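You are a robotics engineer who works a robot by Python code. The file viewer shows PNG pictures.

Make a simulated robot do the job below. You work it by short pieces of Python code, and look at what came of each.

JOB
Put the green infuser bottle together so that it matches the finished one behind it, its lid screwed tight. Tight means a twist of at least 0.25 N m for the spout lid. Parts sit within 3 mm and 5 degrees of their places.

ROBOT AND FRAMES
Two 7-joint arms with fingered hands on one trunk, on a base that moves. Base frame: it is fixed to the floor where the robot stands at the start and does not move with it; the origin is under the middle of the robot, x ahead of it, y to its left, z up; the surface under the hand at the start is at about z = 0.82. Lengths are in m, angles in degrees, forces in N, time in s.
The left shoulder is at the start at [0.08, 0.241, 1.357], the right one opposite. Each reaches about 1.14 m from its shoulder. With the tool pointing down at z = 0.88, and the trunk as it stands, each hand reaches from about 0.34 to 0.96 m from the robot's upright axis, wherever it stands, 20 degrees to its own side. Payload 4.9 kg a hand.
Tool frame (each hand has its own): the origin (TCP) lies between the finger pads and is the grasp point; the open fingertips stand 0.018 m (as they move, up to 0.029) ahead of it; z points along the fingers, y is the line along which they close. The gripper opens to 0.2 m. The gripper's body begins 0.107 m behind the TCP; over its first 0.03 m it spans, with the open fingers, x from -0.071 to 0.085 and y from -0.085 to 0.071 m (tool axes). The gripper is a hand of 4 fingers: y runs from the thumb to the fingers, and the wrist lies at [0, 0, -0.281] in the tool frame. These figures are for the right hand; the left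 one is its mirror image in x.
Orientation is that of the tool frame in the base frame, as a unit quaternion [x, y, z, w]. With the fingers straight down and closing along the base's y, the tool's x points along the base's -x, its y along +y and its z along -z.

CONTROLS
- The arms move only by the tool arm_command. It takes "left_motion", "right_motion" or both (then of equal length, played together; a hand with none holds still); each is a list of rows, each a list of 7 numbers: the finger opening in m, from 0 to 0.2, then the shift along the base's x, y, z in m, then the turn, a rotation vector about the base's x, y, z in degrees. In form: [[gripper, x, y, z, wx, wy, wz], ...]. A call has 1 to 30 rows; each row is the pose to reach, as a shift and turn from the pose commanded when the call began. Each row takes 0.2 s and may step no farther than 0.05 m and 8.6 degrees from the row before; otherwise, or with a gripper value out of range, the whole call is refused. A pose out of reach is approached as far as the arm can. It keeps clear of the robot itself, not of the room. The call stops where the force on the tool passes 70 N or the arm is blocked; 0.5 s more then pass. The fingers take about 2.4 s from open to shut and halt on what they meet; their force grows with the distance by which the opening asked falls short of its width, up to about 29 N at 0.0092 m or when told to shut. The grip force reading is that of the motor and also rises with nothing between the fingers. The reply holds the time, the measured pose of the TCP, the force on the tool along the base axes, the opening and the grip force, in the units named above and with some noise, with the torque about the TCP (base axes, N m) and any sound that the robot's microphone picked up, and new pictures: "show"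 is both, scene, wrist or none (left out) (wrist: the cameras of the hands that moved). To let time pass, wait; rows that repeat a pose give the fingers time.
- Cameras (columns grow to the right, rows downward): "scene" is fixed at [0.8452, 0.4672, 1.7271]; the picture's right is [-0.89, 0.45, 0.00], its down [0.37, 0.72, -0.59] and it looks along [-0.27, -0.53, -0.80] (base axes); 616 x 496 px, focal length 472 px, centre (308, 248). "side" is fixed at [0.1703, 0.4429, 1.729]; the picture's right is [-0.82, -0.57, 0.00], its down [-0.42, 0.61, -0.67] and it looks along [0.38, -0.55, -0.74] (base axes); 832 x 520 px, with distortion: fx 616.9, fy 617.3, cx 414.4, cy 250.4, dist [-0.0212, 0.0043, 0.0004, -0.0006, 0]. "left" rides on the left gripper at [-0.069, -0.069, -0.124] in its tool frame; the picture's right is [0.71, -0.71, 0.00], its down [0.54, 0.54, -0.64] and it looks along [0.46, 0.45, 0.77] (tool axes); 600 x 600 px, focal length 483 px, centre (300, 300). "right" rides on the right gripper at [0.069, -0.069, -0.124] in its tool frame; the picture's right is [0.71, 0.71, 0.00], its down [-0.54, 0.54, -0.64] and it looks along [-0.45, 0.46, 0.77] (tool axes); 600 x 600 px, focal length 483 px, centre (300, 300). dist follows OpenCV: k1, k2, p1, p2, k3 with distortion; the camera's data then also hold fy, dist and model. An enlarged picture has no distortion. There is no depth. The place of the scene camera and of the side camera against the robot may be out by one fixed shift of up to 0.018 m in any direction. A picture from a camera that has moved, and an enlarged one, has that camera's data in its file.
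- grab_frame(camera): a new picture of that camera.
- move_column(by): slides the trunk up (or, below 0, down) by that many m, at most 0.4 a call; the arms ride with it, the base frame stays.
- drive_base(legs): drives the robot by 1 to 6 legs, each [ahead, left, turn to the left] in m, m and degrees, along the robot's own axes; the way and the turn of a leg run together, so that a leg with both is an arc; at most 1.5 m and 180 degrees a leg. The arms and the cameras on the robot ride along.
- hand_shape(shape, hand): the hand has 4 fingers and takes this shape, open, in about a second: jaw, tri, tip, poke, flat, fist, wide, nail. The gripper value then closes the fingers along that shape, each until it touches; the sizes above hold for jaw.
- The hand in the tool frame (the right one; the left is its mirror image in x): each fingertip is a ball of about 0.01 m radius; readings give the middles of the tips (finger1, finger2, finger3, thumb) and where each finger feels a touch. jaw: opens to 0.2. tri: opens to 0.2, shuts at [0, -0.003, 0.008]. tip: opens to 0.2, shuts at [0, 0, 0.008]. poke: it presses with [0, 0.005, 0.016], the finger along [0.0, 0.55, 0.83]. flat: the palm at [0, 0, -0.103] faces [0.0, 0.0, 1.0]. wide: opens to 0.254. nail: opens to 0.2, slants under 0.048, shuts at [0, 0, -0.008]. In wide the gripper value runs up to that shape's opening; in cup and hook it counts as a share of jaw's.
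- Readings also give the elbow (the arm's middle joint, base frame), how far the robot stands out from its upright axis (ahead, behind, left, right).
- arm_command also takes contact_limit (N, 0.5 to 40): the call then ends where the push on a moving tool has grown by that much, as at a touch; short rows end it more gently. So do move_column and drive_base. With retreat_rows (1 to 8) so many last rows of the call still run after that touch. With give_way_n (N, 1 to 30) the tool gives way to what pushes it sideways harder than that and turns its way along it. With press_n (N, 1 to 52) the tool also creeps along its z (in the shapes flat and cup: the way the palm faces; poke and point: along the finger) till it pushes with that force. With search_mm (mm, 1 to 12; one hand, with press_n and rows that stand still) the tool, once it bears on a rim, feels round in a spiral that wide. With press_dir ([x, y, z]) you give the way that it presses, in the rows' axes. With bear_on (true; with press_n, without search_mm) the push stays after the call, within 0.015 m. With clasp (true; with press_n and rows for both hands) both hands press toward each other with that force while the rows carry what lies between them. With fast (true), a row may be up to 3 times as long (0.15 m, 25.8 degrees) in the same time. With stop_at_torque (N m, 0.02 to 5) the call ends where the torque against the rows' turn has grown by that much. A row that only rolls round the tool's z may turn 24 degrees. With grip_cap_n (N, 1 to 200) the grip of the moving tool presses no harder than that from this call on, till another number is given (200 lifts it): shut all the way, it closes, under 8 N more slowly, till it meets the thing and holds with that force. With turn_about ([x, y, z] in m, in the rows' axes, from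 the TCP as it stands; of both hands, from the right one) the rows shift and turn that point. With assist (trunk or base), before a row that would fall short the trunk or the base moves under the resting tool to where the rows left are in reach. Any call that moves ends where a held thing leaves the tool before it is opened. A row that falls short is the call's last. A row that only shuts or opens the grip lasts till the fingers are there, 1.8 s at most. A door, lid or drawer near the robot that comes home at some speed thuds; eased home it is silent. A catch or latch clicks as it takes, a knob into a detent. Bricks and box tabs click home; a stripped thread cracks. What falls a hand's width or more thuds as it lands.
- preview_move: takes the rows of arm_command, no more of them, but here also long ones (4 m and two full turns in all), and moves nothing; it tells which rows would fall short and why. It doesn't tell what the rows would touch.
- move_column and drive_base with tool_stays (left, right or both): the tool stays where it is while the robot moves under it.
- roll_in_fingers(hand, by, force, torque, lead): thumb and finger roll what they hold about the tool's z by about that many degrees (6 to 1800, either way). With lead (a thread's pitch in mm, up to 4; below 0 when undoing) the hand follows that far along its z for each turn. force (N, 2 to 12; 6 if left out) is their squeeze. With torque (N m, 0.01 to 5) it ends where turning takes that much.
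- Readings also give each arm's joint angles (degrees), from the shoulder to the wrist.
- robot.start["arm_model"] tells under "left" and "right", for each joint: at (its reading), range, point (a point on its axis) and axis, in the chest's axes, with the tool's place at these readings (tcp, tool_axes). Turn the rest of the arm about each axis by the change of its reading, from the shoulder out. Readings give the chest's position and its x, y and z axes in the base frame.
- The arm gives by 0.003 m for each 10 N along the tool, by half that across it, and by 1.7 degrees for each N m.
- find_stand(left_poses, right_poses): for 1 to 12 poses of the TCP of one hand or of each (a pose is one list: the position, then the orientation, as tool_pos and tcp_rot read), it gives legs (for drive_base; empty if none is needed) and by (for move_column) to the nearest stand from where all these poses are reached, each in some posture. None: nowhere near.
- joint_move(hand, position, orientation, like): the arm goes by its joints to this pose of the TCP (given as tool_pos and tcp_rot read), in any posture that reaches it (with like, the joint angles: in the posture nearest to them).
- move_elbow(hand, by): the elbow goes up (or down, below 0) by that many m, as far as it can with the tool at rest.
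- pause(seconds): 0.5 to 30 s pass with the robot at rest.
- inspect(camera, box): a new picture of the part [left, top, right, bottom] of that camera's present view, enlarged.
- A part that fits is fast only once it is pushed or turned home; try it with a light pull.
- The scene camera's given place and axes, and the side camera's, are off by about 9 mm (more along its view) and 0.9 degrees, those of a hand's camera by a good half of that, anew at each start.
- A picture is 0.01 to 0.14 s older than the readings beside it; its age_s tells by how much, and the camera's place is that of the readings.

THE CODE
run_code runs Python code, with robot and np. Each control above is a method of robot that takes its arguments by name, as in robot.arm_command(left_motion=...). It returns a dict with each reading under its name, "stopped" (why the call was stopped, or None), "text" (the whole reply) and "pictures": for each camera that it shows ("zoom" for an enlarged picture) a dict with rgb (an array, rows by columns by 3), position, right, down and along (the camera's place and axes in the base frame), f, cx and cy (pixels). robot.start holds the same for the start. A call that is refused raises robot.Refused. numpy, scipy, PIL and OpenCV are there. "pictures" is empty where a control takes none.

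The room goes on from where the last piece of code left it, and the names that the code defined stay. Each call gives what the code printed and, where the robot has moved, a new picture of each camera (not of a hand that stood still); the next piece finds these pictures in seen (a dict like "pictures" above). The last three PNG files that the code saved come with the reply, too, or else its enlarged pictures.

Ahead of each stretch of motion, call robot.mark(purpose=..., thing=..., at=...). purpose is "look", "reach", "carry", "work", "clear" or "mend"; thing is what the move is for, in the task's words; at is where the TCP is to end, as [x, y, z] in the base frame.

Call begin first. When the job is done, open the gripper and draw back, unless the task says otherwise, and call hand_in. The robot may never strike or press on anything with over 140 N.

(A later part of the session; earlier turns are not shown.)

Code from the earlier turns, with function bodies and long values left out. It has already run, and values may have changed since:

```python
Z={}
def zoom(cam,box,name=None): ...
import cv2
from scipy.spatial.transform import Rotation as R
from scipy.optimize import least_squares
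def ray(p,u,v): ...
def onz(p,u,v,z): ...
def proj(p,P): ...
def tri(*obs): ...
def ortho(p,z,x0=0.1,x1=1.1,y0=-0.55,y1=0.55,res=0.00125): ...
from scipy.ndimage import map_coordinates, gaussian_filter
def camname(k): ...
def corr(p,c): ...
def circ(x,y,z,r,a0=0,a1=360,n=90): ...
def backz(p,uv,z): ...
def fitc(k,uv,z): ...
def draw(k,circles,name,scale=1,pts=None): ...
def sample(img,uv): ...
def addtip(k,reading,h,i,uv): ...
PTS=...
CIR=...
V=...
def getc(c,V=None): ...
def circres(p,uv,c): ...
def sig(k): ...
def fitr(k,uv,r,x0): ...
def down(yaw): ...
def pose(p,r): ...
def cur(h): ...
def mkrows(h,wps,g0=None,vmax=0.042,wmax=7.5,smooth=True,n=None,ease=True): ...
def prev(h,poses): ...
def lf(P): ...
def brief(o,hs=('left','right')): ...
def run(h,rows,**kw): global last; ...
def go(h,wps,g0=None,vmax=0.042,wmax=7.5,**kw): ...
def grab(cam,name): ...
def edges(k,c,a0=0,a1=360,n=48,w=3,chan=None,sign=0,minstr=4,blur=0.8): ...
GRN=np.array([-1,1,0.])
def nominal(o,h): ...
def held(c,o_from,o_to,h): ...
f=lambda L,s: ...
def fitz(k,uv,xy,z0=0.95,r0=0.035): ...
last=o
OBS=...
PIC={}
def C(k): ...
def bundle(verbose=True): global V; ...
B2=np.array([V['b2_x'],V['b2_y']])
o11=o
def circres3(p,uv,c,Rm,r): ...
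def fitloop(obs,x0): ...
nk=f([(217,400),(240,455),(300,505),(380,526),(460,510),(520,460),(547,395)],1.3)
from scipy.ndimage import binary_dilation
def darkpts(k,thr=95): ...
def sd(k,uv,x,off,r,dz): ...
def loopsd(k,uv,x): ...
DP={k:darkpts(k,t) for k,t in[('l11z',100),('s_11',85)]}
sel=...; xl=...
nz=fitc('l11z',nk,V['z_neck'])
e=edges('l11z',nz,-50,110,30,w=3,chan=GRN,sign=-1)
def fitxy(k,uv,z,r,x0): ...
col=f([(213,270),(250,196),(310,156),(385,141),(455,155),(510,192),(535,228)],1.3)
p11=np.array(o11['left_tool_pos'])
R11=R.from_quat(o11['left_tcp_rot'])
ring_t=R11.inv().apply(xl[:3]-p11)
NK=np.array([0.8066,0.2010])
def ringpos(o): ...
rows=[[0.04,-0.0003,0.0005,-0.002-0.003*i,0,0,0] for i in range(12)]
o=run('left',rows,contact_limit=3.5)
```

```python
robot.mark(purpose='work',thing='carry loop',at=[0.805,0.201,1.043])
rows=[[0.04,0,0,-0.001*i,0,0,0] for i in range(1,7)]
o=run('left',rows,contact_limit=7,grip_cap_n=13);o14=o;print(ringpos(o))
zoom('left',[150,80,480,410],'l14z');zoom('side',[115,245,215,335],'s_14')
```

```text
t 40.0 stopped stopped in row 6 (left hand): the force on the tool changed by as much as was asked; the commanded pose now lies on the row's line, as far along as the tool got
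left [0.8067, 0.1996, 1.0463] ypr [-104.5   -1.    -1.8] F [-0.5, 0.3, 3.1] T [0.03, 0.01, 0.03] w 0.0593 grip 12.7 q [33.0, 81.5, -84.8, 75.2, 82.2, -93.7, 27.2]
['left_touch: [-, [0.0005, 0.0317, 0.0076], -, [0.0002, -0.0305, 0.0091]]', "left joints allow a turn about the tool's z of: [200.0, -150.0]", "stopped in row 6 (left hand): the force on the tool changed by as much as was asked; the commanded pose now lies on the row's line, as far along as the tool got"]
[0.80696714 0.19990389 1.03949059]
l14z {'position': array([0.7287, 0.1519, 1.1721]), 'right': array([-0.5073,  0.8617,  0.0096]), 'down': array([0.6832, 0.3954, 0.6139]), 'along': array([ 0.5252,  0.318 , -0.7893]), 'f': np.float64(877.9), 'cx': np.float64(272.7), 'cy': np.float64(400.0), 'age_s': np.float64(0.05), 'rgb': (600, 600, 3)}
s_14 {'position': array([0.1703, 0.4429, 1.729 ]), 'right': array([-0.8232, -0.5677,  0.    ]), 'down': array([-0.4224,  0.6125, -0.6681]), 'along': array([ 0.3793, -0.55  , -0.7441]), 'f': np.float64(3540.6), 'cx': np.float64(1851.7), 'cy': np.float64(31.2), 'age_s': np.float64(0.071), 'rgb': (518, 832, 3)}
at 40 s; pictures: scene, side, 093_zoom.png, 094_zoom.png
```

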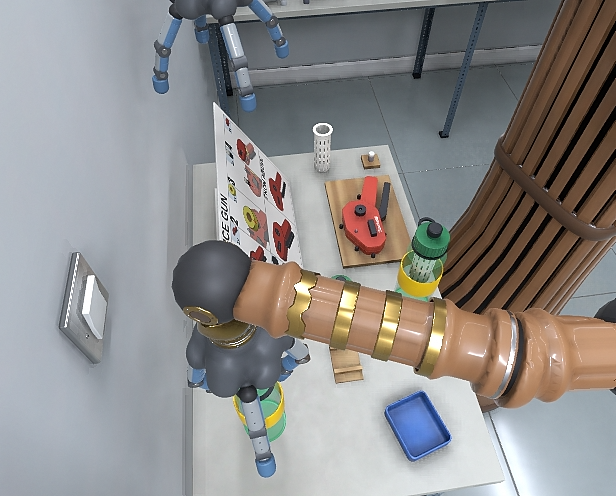

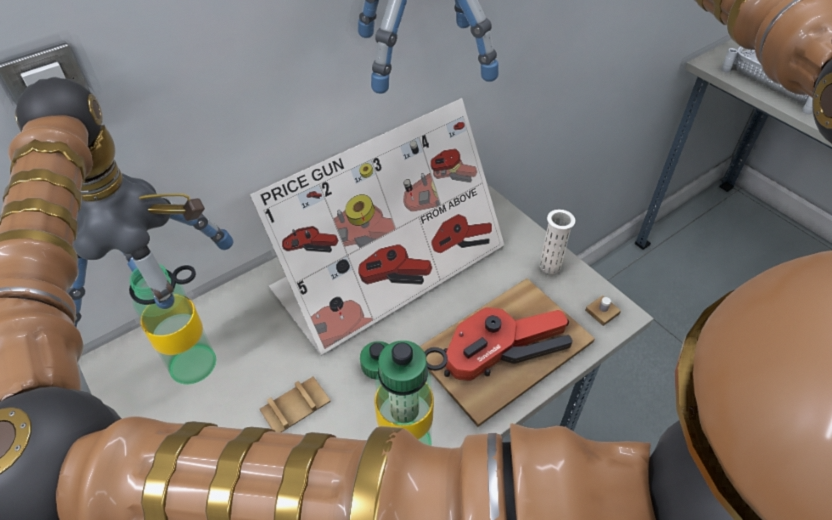

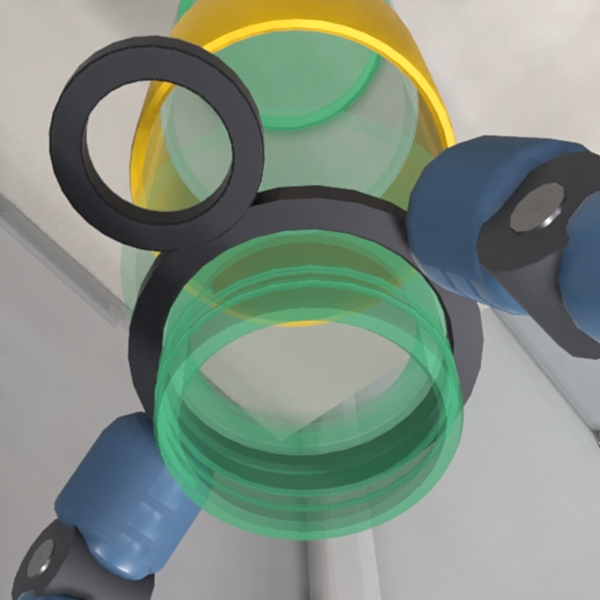

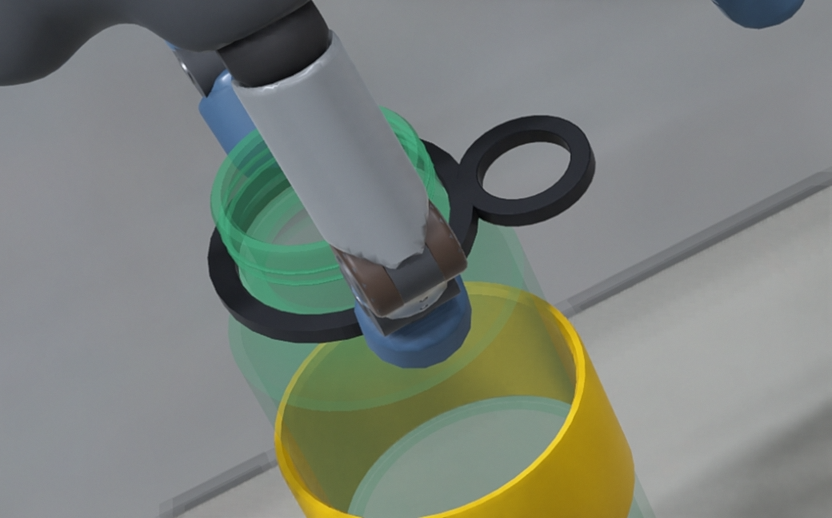

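```python
Z['c14']=seen['scene']
cs=[np.array([0,0,z,r]) for z,r in[(0.83,0.13),(0.83,0.18),(0.3,0.3),(0.1,0.3)]]
draw('c14',cs,'a.png',1.6)
print('front edge',[np.round(onz(C('c0'),u,v,V['z_tab']),3) for u,v in[(387,146),(470,378),(503,481)]])
def side(psi,cam='room'):
    z=np.array([np.cos(np.radians(psi)),np.sin(np.radians(psi)),0]);up=np.array([0,0,1.]);rt=np.cross(z,up)
    c=rt if cam=='room' else up      # direction of the left camera = (-x-y)/sqrt2
    w=np.cross(z,c)                  # = (x-y)/sqrt2
    x=(w-c)/np.sqrt(2);y=(-w-c)/np.sqrt(2)
    return R.from_matrix(np.stack([x,y,z],1))
print(side(-75).apply([-1,-1,0]),np.degrees((side(-75)*cur('left')[1].inv()).magnitude()))
AM=robot.start['arm_model']
def fk(h,q):
    m=AM[h];T=np.eye(4);pts=[]
    for i in range(7):
        a=np.array(m['axis'][i]);p=np.array(m['point'][i]);pts.append(T[:3,:3]@p+T[:3,3])
        Ri=R.from_rotvec(a/np.linalg.norm(a)*np.radians(q[i]-m['at'][i])).as_matrix();Ti=np.eye(4);Ti[:3,:3]=Ri;Ti[:3,3]=p-Ri@p;T=T@Ti
    return T[:3,:3]@m['tcp']+T[:3,3],T[:3,:3]@np.array(m['tool_axes']).T,np.array(pts)
def ik(h,p,r,q0,chest,head=0):
    Rc=R.from_euler('z',head,degrees=True);pl=Rc.inv().apply(np.array(p)-chest);rl=Rc.inv()*r;rg=np.array(AM[h]['range'],float)
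    def res(q):
        P,M,_=fk(h,q);return np.r_[(P-pl)*1000,np.degrees((R.from_matrix(M)*rl.inv()).as_rotvec())*3,(q-q0)*0.01]
    s=least_squares(res,np.clip(q0,rg[:,0]+1,rg[:,1]-1),bounds=(rg[:,0],rg[:,1]))
    return s.x,float(np.linalg.norm(s.fun[:6])),Rc.apply(fk(h,s.x)[2][3])+chest
zh=V['z_tab']+0.1165
for base in[(0.05,0.15),(0.065,0.2),(0.08,0.25)]:
    ch=np.array([base[0]+.007,base[1],1.357]);print(base)
    q=np.array(last['left_joint angles'])
    for nm,p,r in[('pre',[.77,.34,zh+.03],side(-75)),('hold',[*NK,zh],side(-75))]:
        q,e,el=ik('left',p,r,q,ch);print(' L',nm,np.round(q),round(e,1),np.round(el,2))
    q=np.array(last['right_joint angles'])
    for nm,p,r in[('baskhi',[*NK,1.21],down(-18)),('basklo',[*NK,1.06],down(-18)),('lid',[V['lid_x'],V['lid_y'],.85],down(26)),('lidon',[*NK,1.06],down(60))]:
        q,e,el=ik('right',p,r,q,ch);print(' R',nm,np.round(q),round(e,1),np.round(el,2))
```

```text
front edge [array([ 0.205, -0.33 ,  0.826]), array([0.415, 0.306, 0.826]), array([0.479, 0.479, 0.826])]
[-1.3660254 -0.3660254  0.       ] 91.32321648433208
(0.05, 0.15)
 L pre [ 58.  28. -56.  78. 112. -79. -40.] 0.0 [0.28 0.57 0.98]
 L hold [ 44.  28. -56.  74. 113. -65. -44.] 0.0 [0.32 0.52 0.98]
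 R baskhi [   9.   90.  -72.   71.   84. -107.  -11.] 0.0 [ 0.58 -0.12  1.37]
 R basklo [ 11.  80. -78.  74.  77. -98. -11.] 0.0 [ 0.57 -0.14  1.29]
 R lid [  46.   74. -113.  122.   64.  -80.  -34.] 0.0 [ 0.45 -0.37  1.22]
 R lidon [ 12.  88. -90.  74.  88. -90. -88.] 0.0 [ 0.58 -0.14  1.34]
(0.065, 0.2)
 L pre [ 59.  25. -59.  84. 109. -75. -38.] 0.0 [0.28 0.6  0.96]
 L hold [ 43.  26. -59.  78. 111. -61. -42.] 0.0 [0.33 0.56 0.97]
 R baskhi [  16.   89.  -71.   79.   85. -109.  -10.] 0.0 [ 0.59 -0.13  1.36]
 R basklo [  18.   79.  -78.   82.   77. -100.  -10.] 0.0 [ 0.58 -0.14  1.28]
 R lid [  54.   75. -116.  126.   63.  -79.  -38.] 0.0 [ 0.43 -0.37  1.23]
 R lidon [ 19.  88. -91.  82.  89. -89. -87.] 0.0 [ 0.58 -0.15  1.35]
(0.08, 0.25)
 L pre [ 60.  21. -63.  89. 106. -71. -36.] 0.0 [0.28 0.63 0.95]
 L hold [ 41.  24. -62.  81. 109. -56. -41.] 0.0 [0.34 0.6  0.96]
 R baskhi [  22.   88.  -70.   86.   86. -110.  -10.] 0.0 [ 0.59 -0.13  1.35]
 R basklo [  25.   78.  -79.   89.   77. -101.  -11.] 0.0 [ 0.58 -0.14  1.27]
 R lid [  61.   77. -118.  129.   62.  -78.  -43.] 0.0 [ 0.4  -0.35  1.24]
 R lidon [ 26.  89. -91.  89.  89. -89. -87.] 0.0 [ 0.58 -0.15  1.35]
at 40 s; pictures: a.png
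```

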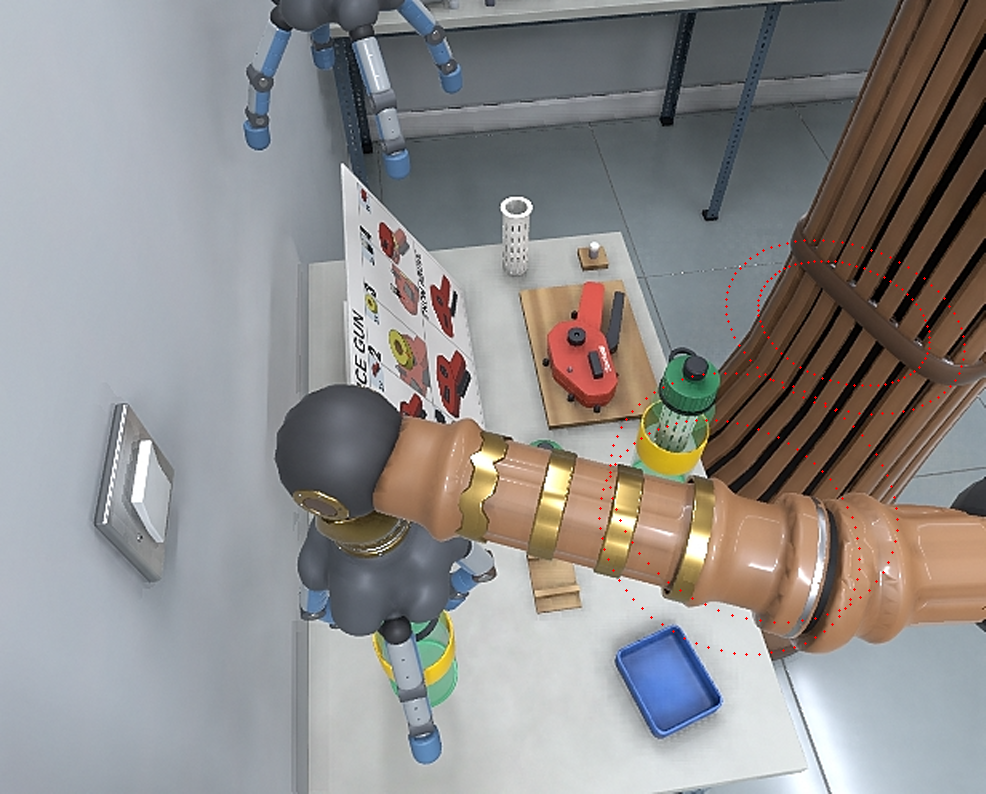

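```python
p,r=cur('left')
robot.mark(purpose='clear',thing='carry loop',at=[0.73,0.25,1.115])
rows=[[0.084,0,0,0,0,0,0]]+mkrows('left',[([p[0],p[1],1.085],down(-104.5),0.09),([p[0]-0.02,p[1]+0.012,1.112],down(-108),0.10),([0.73,0.25,1.115],down(-120),0.12)],g0=0.084,vmax=0.03)
o=run('left',rows);o15=o
K=np.array([V['bask_x'],V['bask_y']]);YB=-63.4
robot.mark(purpose='reach',thing='infuser basket',at=[float(K[0]),float(K[1]),0.964])
o=go('right',[([0.47,-0.315,1.15],down(-35),0.11),([*K,1.0],down(YB),0.074)],g0=0.2);o16=o
print(o['right_fingertips'])
grab('right','r16');zoom('side',[500,130,640,290],'s_16');zoom('scene',[270,70,380,185],'c_16')
T=np.array(o['right_tool_pos'])+R.from_quat(o['right_tcp_rot']).apply(o['right_fingertips'])
draw('r16',[getc('bask_top')],'a.png',1.5,T);draw('s_16',[getc('bask_top')],'b.png',1.3,T);draw('c_16',[getc('bask_top')],'c.png',1.3,T)
```

```text
t 43.0 stopped None
left [0.7279, 0.2514, 1.1132] ypr [-119.8   -0.3   -0. ] F [-0.2, 0.4, 0.6] T [-0.05, -0.04, -0.01] w 0.1192 grip 0.1 q [45.8, 84.3, -82.1, 95.2, 84.9, -98.0, 18.8]
["left joints allow a turn about the tool's z of: [190.0, -150.0]"]
t 46.3 stopped None
right [0.4017, -0.3361, 0.9996] ypr [-63.5   0.3  -0. ] F [0.2, -0.1, -0.2] T [0.0, -0.02, -0.02] w 0.0735 grip 0.0 q [84.7, 82.0, -103.8, 144.3, 74.2, -88.4, 34.3]
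["right joints allow a turn about the tool's z of: [140.0, -210.0]"]
[[0.0459, -0.0003, 0.0082], [0.0001, 0.0455, 0.0083], [-0.0457, 0.0001, 0.0078], [-0.0005, -0.0475, 0.0079]]
s_16 {'position': array([0.1703, 0.4429, 1.729 ]), 'right': array([-0.8232, -0.5677,  0.    ]), 'down': array([-0.4224,  0.6125, -0.6681]), 'along': array([ 0.3793, -0.55  , -0.7441]), 'f': np.float64(1992.6), 'cx': np.float64(-88.3), 'cy': np.float64(390.3), 'age_s': np.float64(0.057), 'rgb': (518, 832, 3)}
c_16 {'position': array([0.8452, 0.4672, 1.7271]), 'right': array([-0.8909,  0.4542,  0.    ]), 'down': array([ 0.3656,  0.7171, -0.5934]), 'along': array([-0.2695, -0.5287, -0.8049]), 'f': np.float64(2034.7), 'cx': np.float64(234.7), 'cy': np.float64(767.7), 'age_s': np.float64(0.063), 'rgb': (496, 616, 3)}
at 46 s; pictures: scene, right, left, side, a.png, b.png, c.png
```

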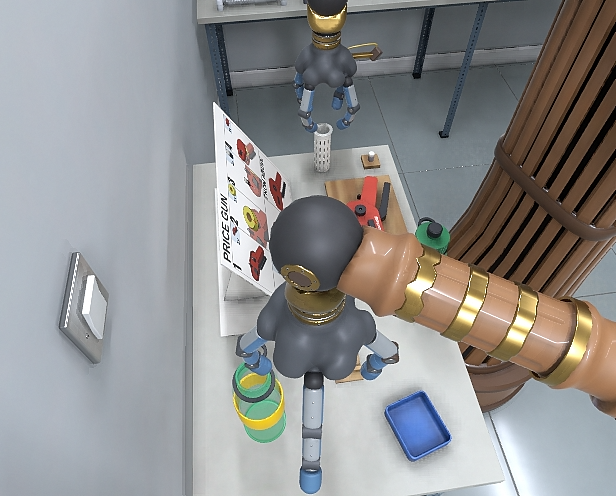

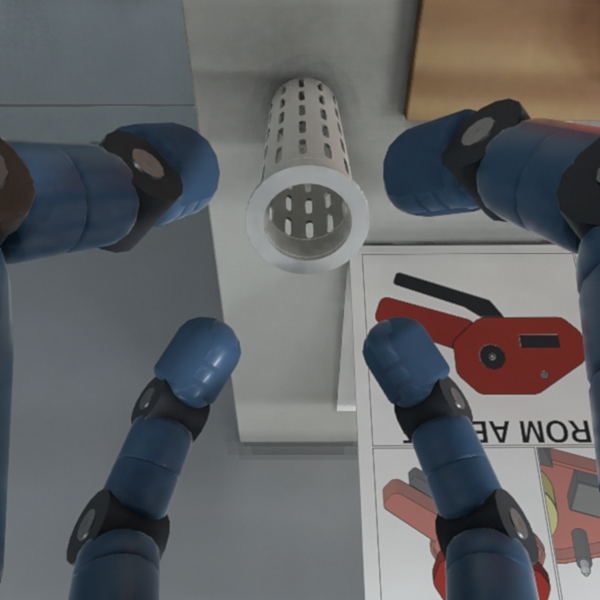

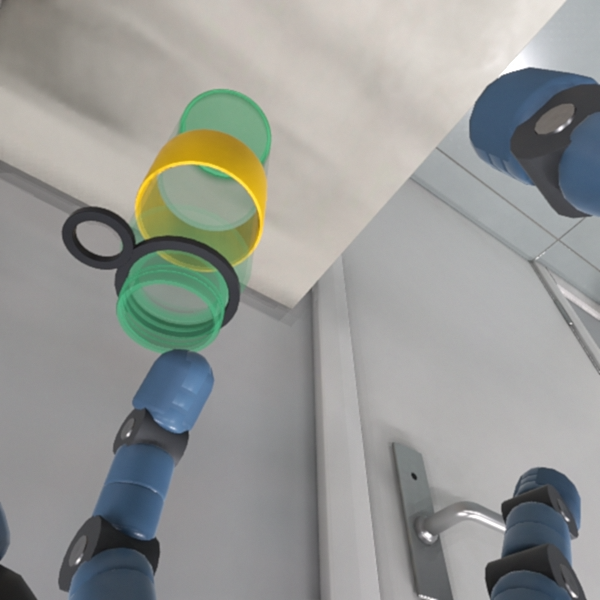

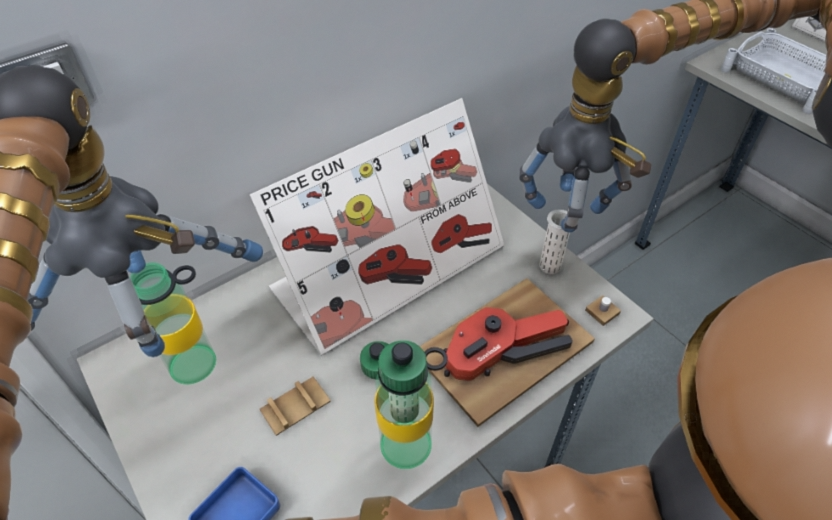

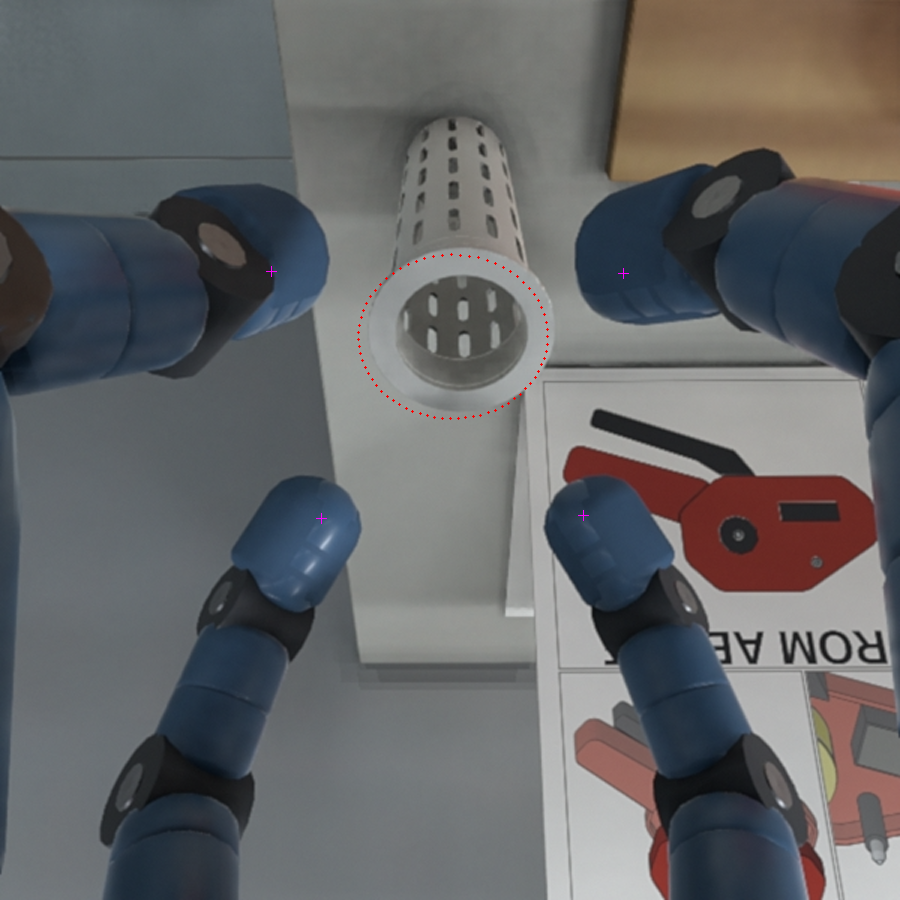

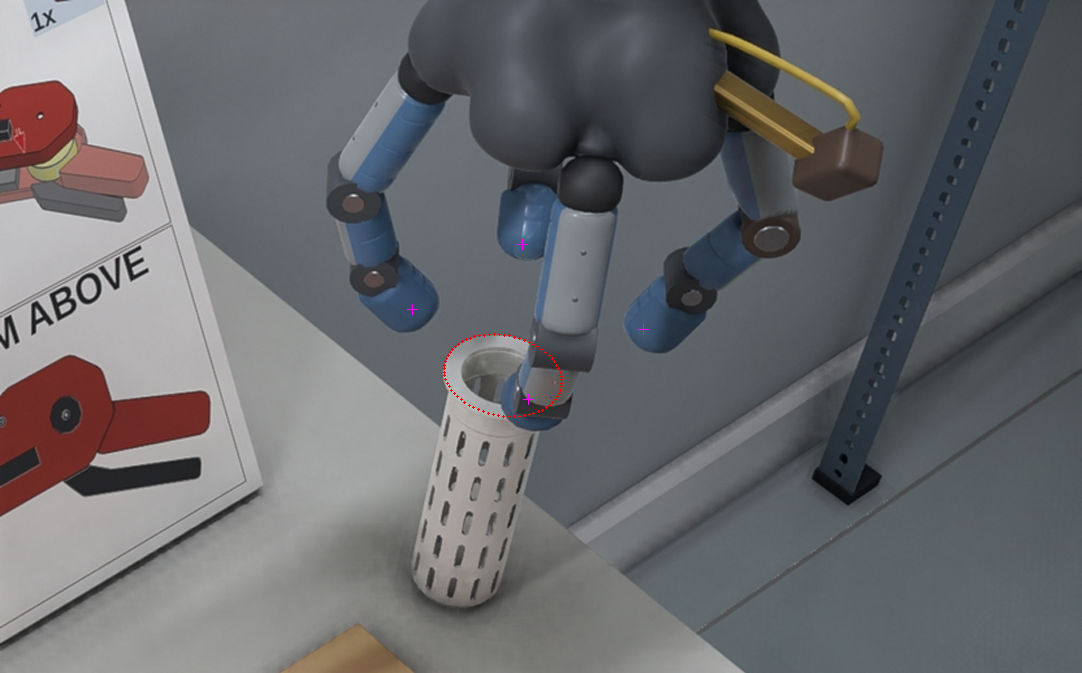

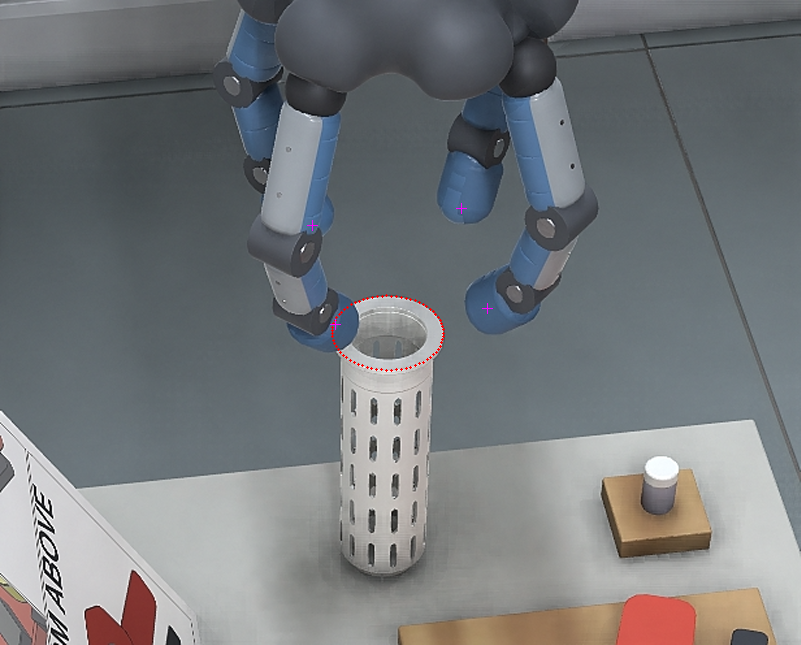

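```python
Z['l15']=seen['left'];Z['s16']=seen['side'];Z['c16']=seen['scene']
n16=nominal(o16,'right');T=np.array(o16['right_tool_pos'])+R.from_quat(o16['right_tcp_rot']).apply(n16['right_fingertips'])
def autotip(k,rd,h,T,uvs,s):
    q=proj(C(k),T)
    for uv in uvs:
        uv=np.array(uv)/s;addtip(k,rd,h,int(np.argmin(np.linalg.norm(q-uv,axis=1))),uv)
autotip('s_16',n16,'right',T,[(406,301),(655,323),(527,230)],1.3)
autotip('c_16',n16,'right',T,[(496,303),(466,195),(327,320)],1.3)
autotip('r16',n16,'right',T,[(262,260),(643,258),(309,528),(596,527)],1.5)
zoom('right',[230,60,390,290],'r16z')
CIR['bask_in']=('bask','z_bask','r_bin');V['r_bin']=.017
OBS.append(('c_bask','bask_in',[(144,133),(158,113),(183,107),(210,114),(222,133),(208,153),(183,159),(157,152)]))
OBS.append(('r16','bask_top',f([(369,335),(385,285),(420,258),(462,249),(510,261),(543,292),(554,330),(535,378),(500,403),(460,411),(415,401),(380,370)],1.5)))
OBS.append(('r16','bask_in',f([(396,330),(415,291),(462,274),(508,290),(528,330),(508,371),(461,388),(415,371)],1.5)))
dict(PTS)['board1'].append(('r16',607/1.5,178/1.5))
bundle()
draw('r16z',[getc('bask_top'),getc('bask_in')],'a.png',1.4)
```

```text
r16z {'position': array([ 0.309 , -0.3059,  1.1227]), 'right': array([0.3182, 0.9481, 0.0019]), 'down': array([ 0.7276, -0.2454,  0.6407]), 'along': array([ 0.6078, -0.2025, -0.7677]), 'f': np.float64(1259.7), 'cx': np.float64(273.9), 'cy': np.float64(626.1), 'age_s': np.float64(0.049), 'rgb': (600, 600, 3)}
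{'sl_x': (0.6944, 0.4), 'sl_y': (0.2738, 0.4), 'body_x': (0.815, 0.4), 'body_y': (0.1656, 0.4), 'loop_x': (0.6152, 0.4), 'loop_y': (0.1681, 0.5), 'lid_x': (0.5481, 0.4), 'lid_y': (0.0204, 0.5), 'bask_x': (0.4062, 0.4), 'bask_y': (-0.3355, 0.6), 'z_sl': (0.8732, 2.2), 'z_tab': (0.8253, 2.2), 'z_neck': (1.0589, 2.1), 'z_loop': (0.8442, 2.3), 'z_lid': (0.8487, 2.3), 'z_bask': (0.9564, 2.2), 'r_sl': (0.0398, 0.1), 'r_neck': (0.0253, 0.1), 'r_body': (0.0386, 0.1), 'r_loop': (0.0319, 0.1), 'r_lid': (0.0295, 0.1), 'r_bask': (0.024, 0.2), 'tip_r': (0.0031, 0.3), 'tip_z': (-0.0039, 2.1), 'hs_x': (0.815, 0.4), 'hs_y': (0.1637, 0.4), 'z_hs': (1.1228, 2.2), 'z_hsb': (1.0736, 2.2), 'r_slb': (0.0402, 0.1), 'b2_x': (0.8055, 0.4), 'b2_y': (0.2008, 0.4), 'z_slt': (0.967, 2.2), 'r_nin': (0.0214, 0.2), 'r_bin': (0.0171, 0.1)}
scene [-1.1 -3.6  5. ] [-0.75 -0.39 -0.13]
side [-1.5 -3.6  6.3] [ 0.09 -0.48  0.1 ]
left [-6.2 -1.2  4.6] [ 0.    0.09 -0.16]
right [-0.3  1.8  4.3] [ 0.23 -0.   -0.04]
[(('l1', 'body_bot'), 1.8), (('l3z', 'neck_top'), 1.3), (('l3z', 'body_bot'), 2.3), (('c_7', 'slt2'), 1.4), (('l8z', 'slt2'), 1.9), (('l8z', 'neck2'), 1.7), (('r16', 'bask_in'), 1.5), (('s_rt', 'tip'), 1.5), (('s_lt', 'tip'), 2.0), ('hs_y', 2.4)]
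at 46 s; pictures: a.png
```

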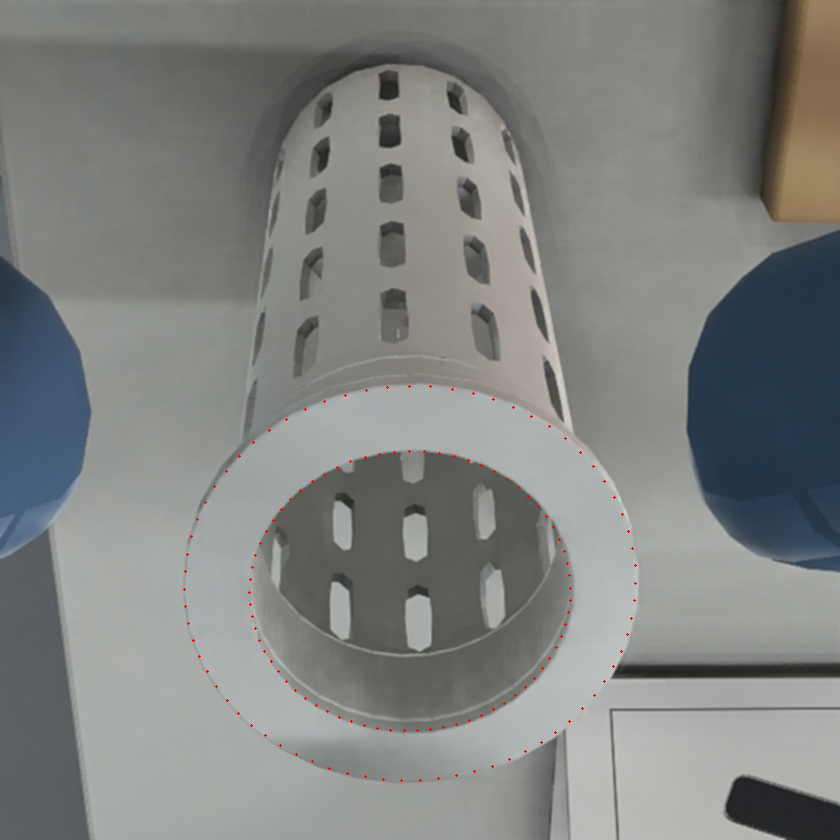

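```python
for i in range(4):
    g=robot.grab_frame(camera='right');p=g['pictures']['right'];print(p['position'],p['along'],list(g.keys()))
print(Z['r16']['position'],PIC['r16'],o16['right_tool_pos'])
print(np.array(o16['right_tool_pos'])+R.from_quat(o16['right_tcp_rot']).apply([.069,-.069,-.124]))
```

```text
[ 0.309  -0.3059  1.1227] [ 0.6078 -0.2025 -0.7677] ['stopped', 'text', 'taken', 'pictures']
[ 0.309  -0.3059  1.1227] [ 0.6078 -0.2025 -0.7677] ['stopped', 'text', 'taken', 'pictures']
[ 0.309  -0.3059  1.1227] [ 0.6078 -0.2025 -0.7677] ['stopped', 'text', 'taken', 'pictures']
[ 0.309  -0.3059  1.1227] [ 0.6078 -0.2025 -0.7677] ['stopped', 'text', 'taken', 'pictures']
[ 0.309  -0.3059  1.1227] [-7.97303402e-05  1.38505442e-04 -9.38833338e-05 -1.41742020e-04
 -2.14380250e-04 -6.10707136e-05] [0.4017, -0.3361, 0.9996]
[ 0.30945388 -0.30560926  1.1239341 ]
at 46 s; pictures: none, as the robot has not moved
```

```python
K=np.array([V['bask_x'],V['bask_y']])
rows=mkrows('right',[([*K,0.9625],down(YB),0.062)],g0=0.074,vmax=0.015)
o=run('right',rows);o17=o
zoom('right',[150,130,450,430],'r17z')
T=np.array(o['right_tool_pos'])+R.from_quat(o['right_tcp_rot']).apply(o['right_fingertips']);print(T)
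draw('r17z',[getc('bask_top'),getc('bask_in')],'a.png',1.3,T)
```

```text
t 47.8 stopped None
right [0.4069, -0.3363, 0.9634] ypr [-63.4  -0.    0.2] F [0.1, 0.3, -0.4] T [-0.03, 0.03, 0.01] w 0.0606 grip 0.0 q [84.2, 79.7, -109.4, 141.9, 68.1, -86.3, 33.6]
["right joints allow a turn about the tool's z of: [150.0, -220.0]"]
r17z {'position': array([ 0.314 , -0.3035,  1.0871]), 'right': array([0.3164, 0.9486, 0.0036]), 'down': array([ 0.724 , -0.2438,  0.6453]), 'along': array([ 0.613 , -0.2015, -0.7639]), 'f': np.float64(965.7), 'cx': np.float64(300.0), 'cy': np.float64(340.0), 'age_s': np.float64(0.025), 'rgb': (600, 600, 3)}
[[ 0.39019507 -0.30373711  0.95687516]
 [ 0.43947825 -0.32046693  0.9562999 ]
 [ 0.42359954 -0.36898776  0.95562469]
 [ 0.37190298 -0.3532412   0.95559267]]
at 48 s; pictures: scene, right, side, a.png
```

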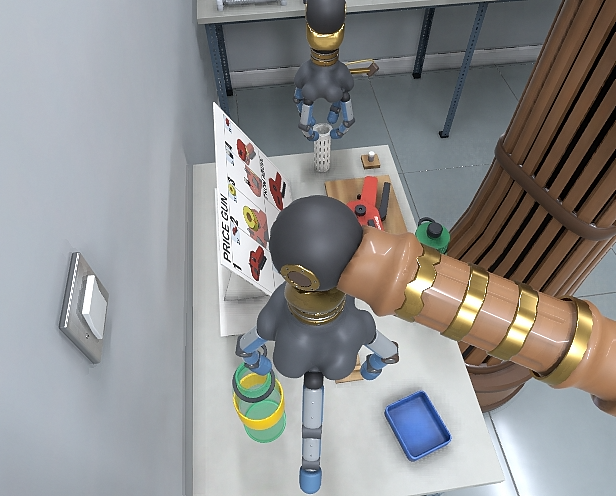

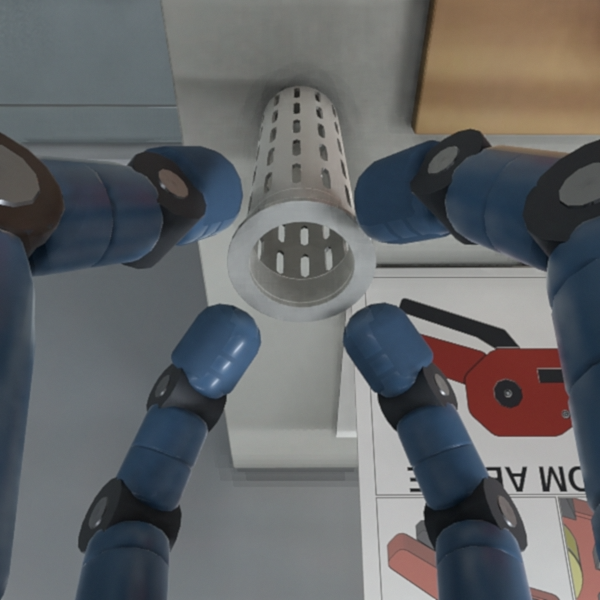

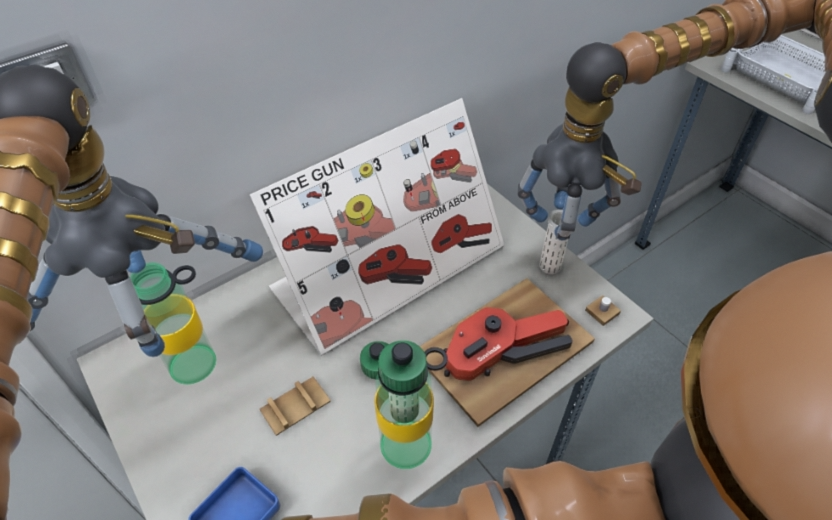

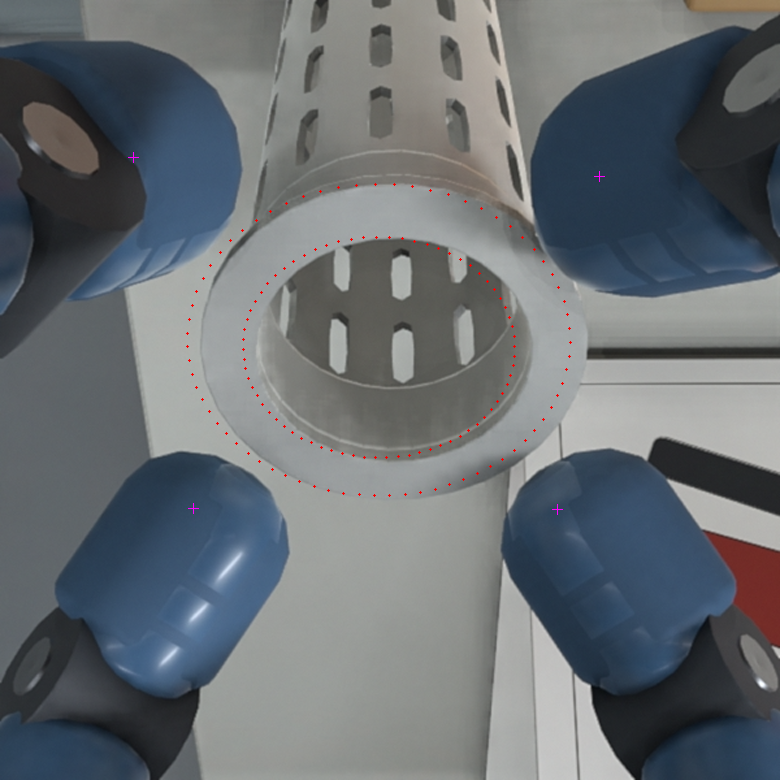

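```python
o=run('right',[[0.055,0,0,-0.001,0,0,0],[0.025,0,0,-0.001,0,0,0]],grip_cap_n=10);o18=o;print(o['right_fingertips'])
zoom('right',[150,60,450,360],'r18z')
```

```text
t 49.4 stopped None
right [0.4071, -0.335, 0.9671] ypr [-63.5  -0.2   0.1] F [0.2, 0.7, 10.8] T [-0.06, 0.04, 0.03] w 0.0418 grip 7.5 q [84.0, 79.8, -109.1, 141.9, 68.4, -86.5, 33.8]
['right_touch: [[0.0237, -0.0019, 0.0151], [0.0012, 0.0233, 0.0147], [-0.0235, 0.002, 0.0146], [-0.001, -0.0246, 0.0149]]', "right joints allow a turn about the tool's z of: [150.0, -220.0]"]
[[0.0259, 0.0008, 0.0058], [0.0006, 0.0249, 0.0065], [-0.0271, -0.0007, 0.0058], [0.0001, -0.0241, 0.0047]]
r18z {'position': array([ 0.3135, -0.304 ,  1.0902]), 'right': array([3.161e-01, 9.487e-01, 2.000e-04]), 'down': array([ 0.7245, -0.2414,  0.6456]), 'along': array([ 0.6126, -0.2039, -0.7636]), 'f': np.float64(965.7), 'cx': np.float64(300.0), 'cy': np.float64(480.0), 'age_s': np.float64(0.052), 'rgb': (600, 600, 3)}
at 49 s; pictures: scene, right, side, 111_zoom.png
```

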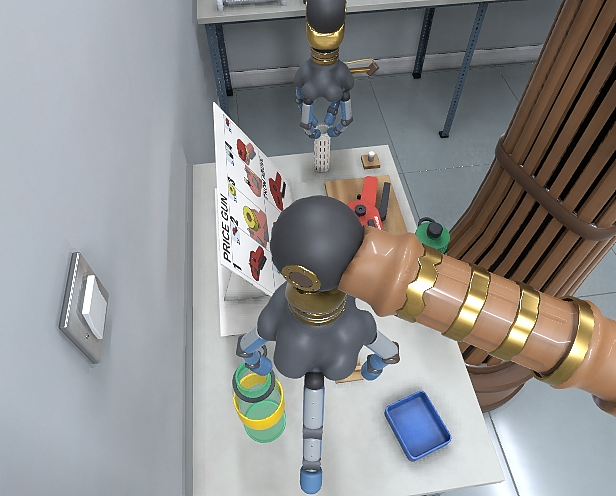

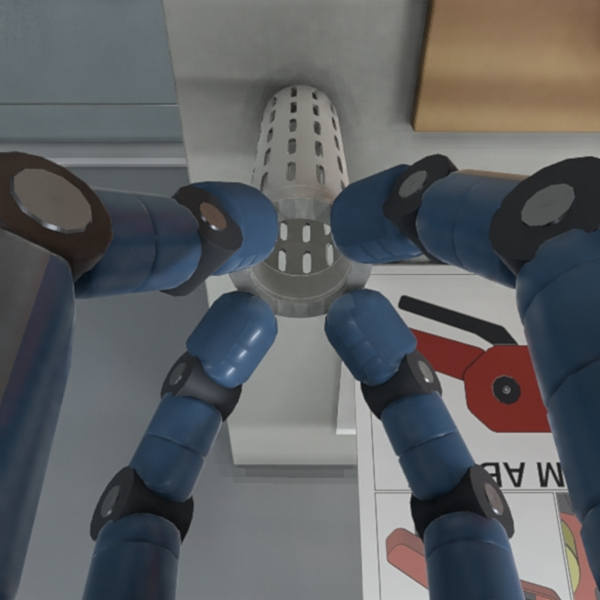

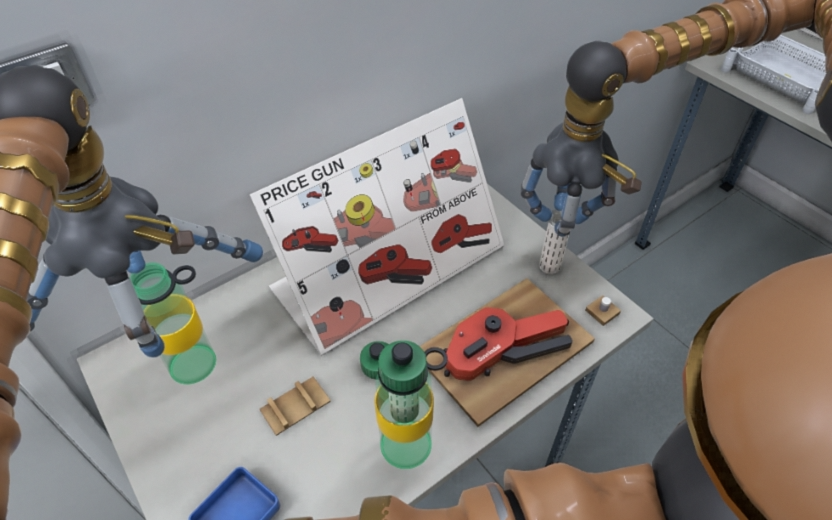

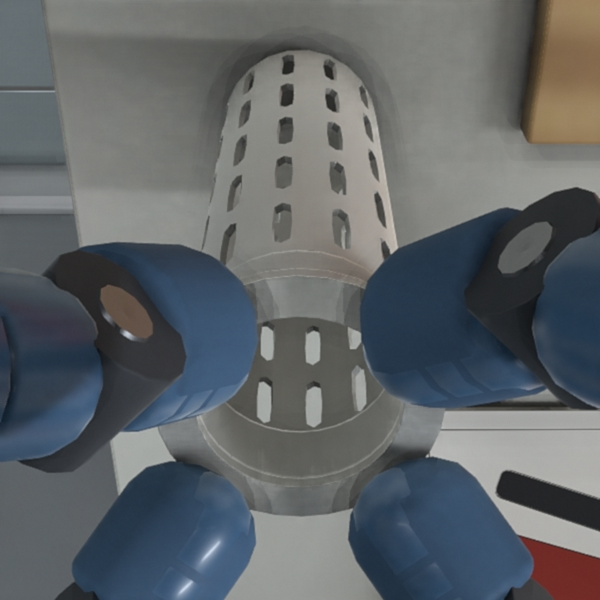

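```python
robot.mark(purpose='mend',thing='infuser basket',at=[float(K[0]),float(K[1]),0.952])
o=run('right',[[0.062,0,0,0,0,0,0],[0.062,0,0,-0.005,0,0,0],[0.062,0,0,-0.0100,0,0,0]]);print(o['right_fingertips'])
zoom('right',[150,60,450,360],'r19z')
```

```text
t 51.8 stopped None
right [0.4077, -0.3357, 0.9532] ypr [-63.5   0.1   0.2] F [0.1, -0.7, -0.8] T [-0.03, 0.01, 0.0] w 0.062 grip 0.1 q [84.3, 79.0, -110.7, 141.2, 66.7, -85.8, 33.2]
["right joints allow a turn about the tool's z of: [150.0, -220.0]"]
[[0.0415, -0.0002, 0.0075], [-0.0005, 0.0414, 0.0076], [-0.0415, 0.0, 0.0078], [0.0005, -0.041, 0.0086]]
r19z {'position': array([ 0.3136, -0.3051,  1.0778]), 'right': array([0.3175, 0.9483, 0.0016]), 'down': array([ 0.7252, -0.2438,  0.644 ]), 'along': array([ 0.611 , -0.2032, -0.7651]), 'f': np.float64(965.7), 'cx': np.float64(300.0), 'cy': np.float64(480.0), 'age_s': np.float64(0.048), 'rgb': (600, 600, 3)}
at 52 s; pictures: scene, right, side, 114_zoom.png
```

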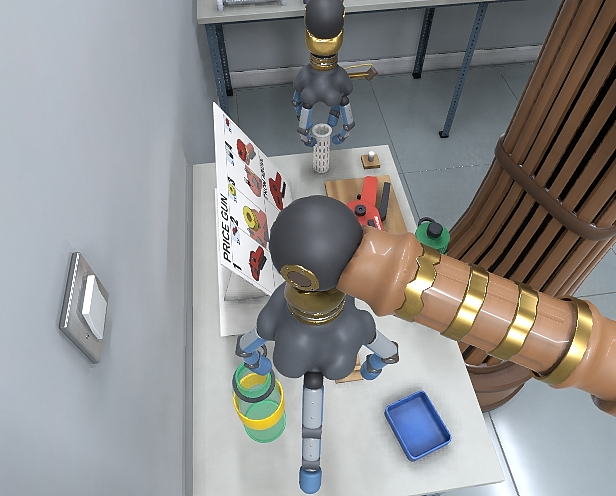

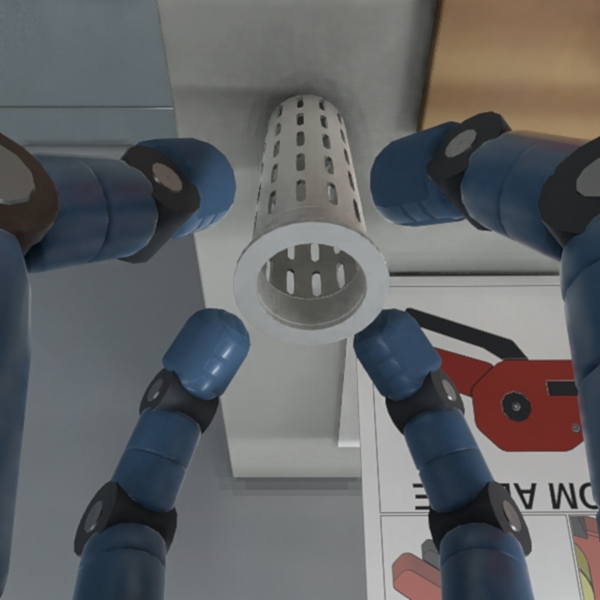

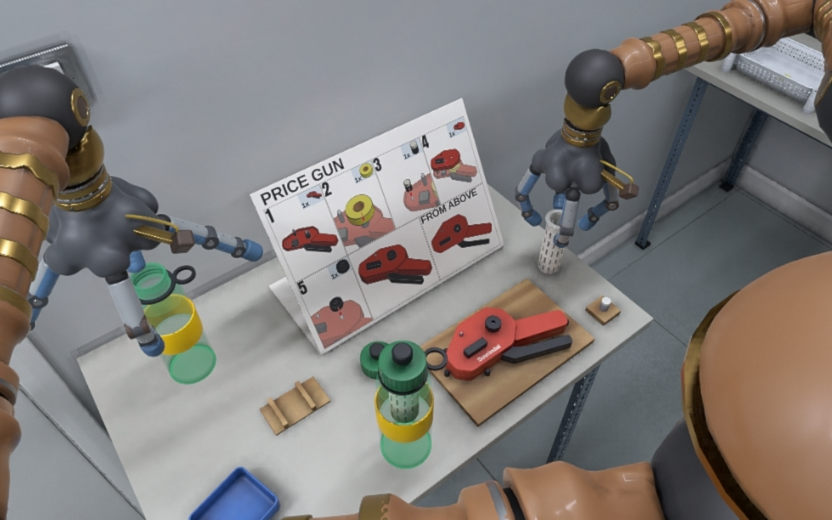

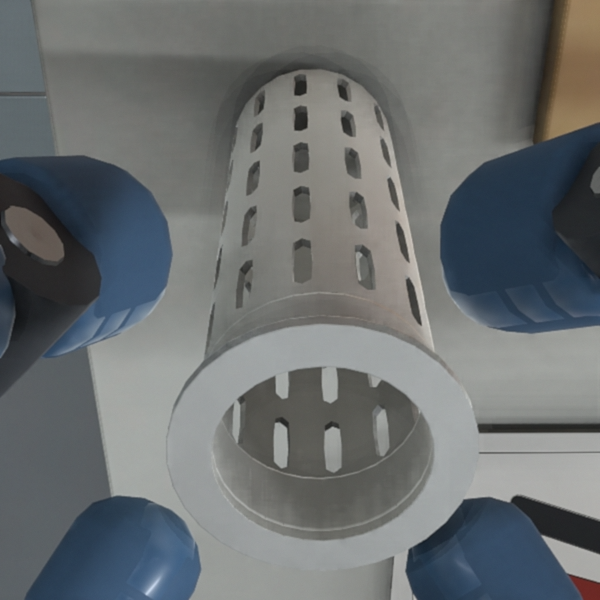

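```python
fl=[(166,450),(185,385),(240,341),(325,323),(410,343),(460,385),(478,445),(465,495),(400,553),(325,569),(250,555),(195,515)]
c,_=fitr('r19z',fl,0.0240,[.406,-.335,.955]);print(c)
def toolofpic(k):
    p=Z[k];s=1 if k[0]=='r' else -1
    M=np.stack([p['right'],p['down'],p['along']],1)
    Mt=np.array([[.7071,-.5417*s,-.4545*s],[.7071*s,.5417,.4545],[0,-.6428,.7660]])
    Rt=M@Mt.T;return p['position']-Rt@np.array([.069*s,-.069,-.124]),Rt
pt,Rt=toolofpic('r19z');d=c-pt;print(pt,d)
dx,dy=float(d[0]),float(d[1])
dx=0.5*dx+0.5*0.0008;dy=0.5*dy+0.5*0.0026;print(dx,dy)
o=run('right',[[0.058,dx,dy,-0.002,0,0,0],[0.025,dx,dy,-0.002,0,0,0]],grip_cap_n=10);o20=o;print(o['right_fingertips'])
zoom('right',[150,60,450,360],'r20z')
```

```text
[ 0.4066 -0.3328  0.9592]
[ 0.40636613 -0.33593821  0.95395043] [0.00023387 0.00313821 0.00524957]
0.0005169352600000339 0.0028691060599999917
t 53.5 stopped None
right [0.4098, -0.3334, 0.9494] ypr [-63.5   0.1   0.2] F [0.3, -0.2, 0.6] T [0.0, 0.0, 0.01] w 0.0359 grip 10.2 q [83.8, 78.7, -110.9, 141.0, 66.3, -85.9, 33.6]
['right_touch: [[0.0205, -0.0011, 0.0079], [0.0012, 0.0206, 0.0078], [-0.0191, -0.0002, 0.0085], [-0.0007, -0.0195, 0.0063]]', "right joints allow a turn about the tool's z of: [150.0, -220.0]"]
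[[0.0278, -0.0002, 0.0082], [0.0001, 0.0271, 0.0079], [-0.0263, -0.0002, 0.0083], [-0.0003, -0.0272, 0.0085]]
r20z {'position': array([ 0.3152, -0.3018,  1.0751]), 'right': array([0.318 , 0.9481, 0.0015]), 'down': array([ 0.7239, -0.2438,  0.6453]), 'along': array([ 0.6122, -0.2042, -0.7639]), 'f': np.float64(965.7), 'cx': np.float64(300.0), 'cy': np.float64(480.0), 'age_s': np.float64(0.05), 'rgb': (600, 600, 3)}
at 54 s; pictures: scene, right, side, 117_zoom.png
```

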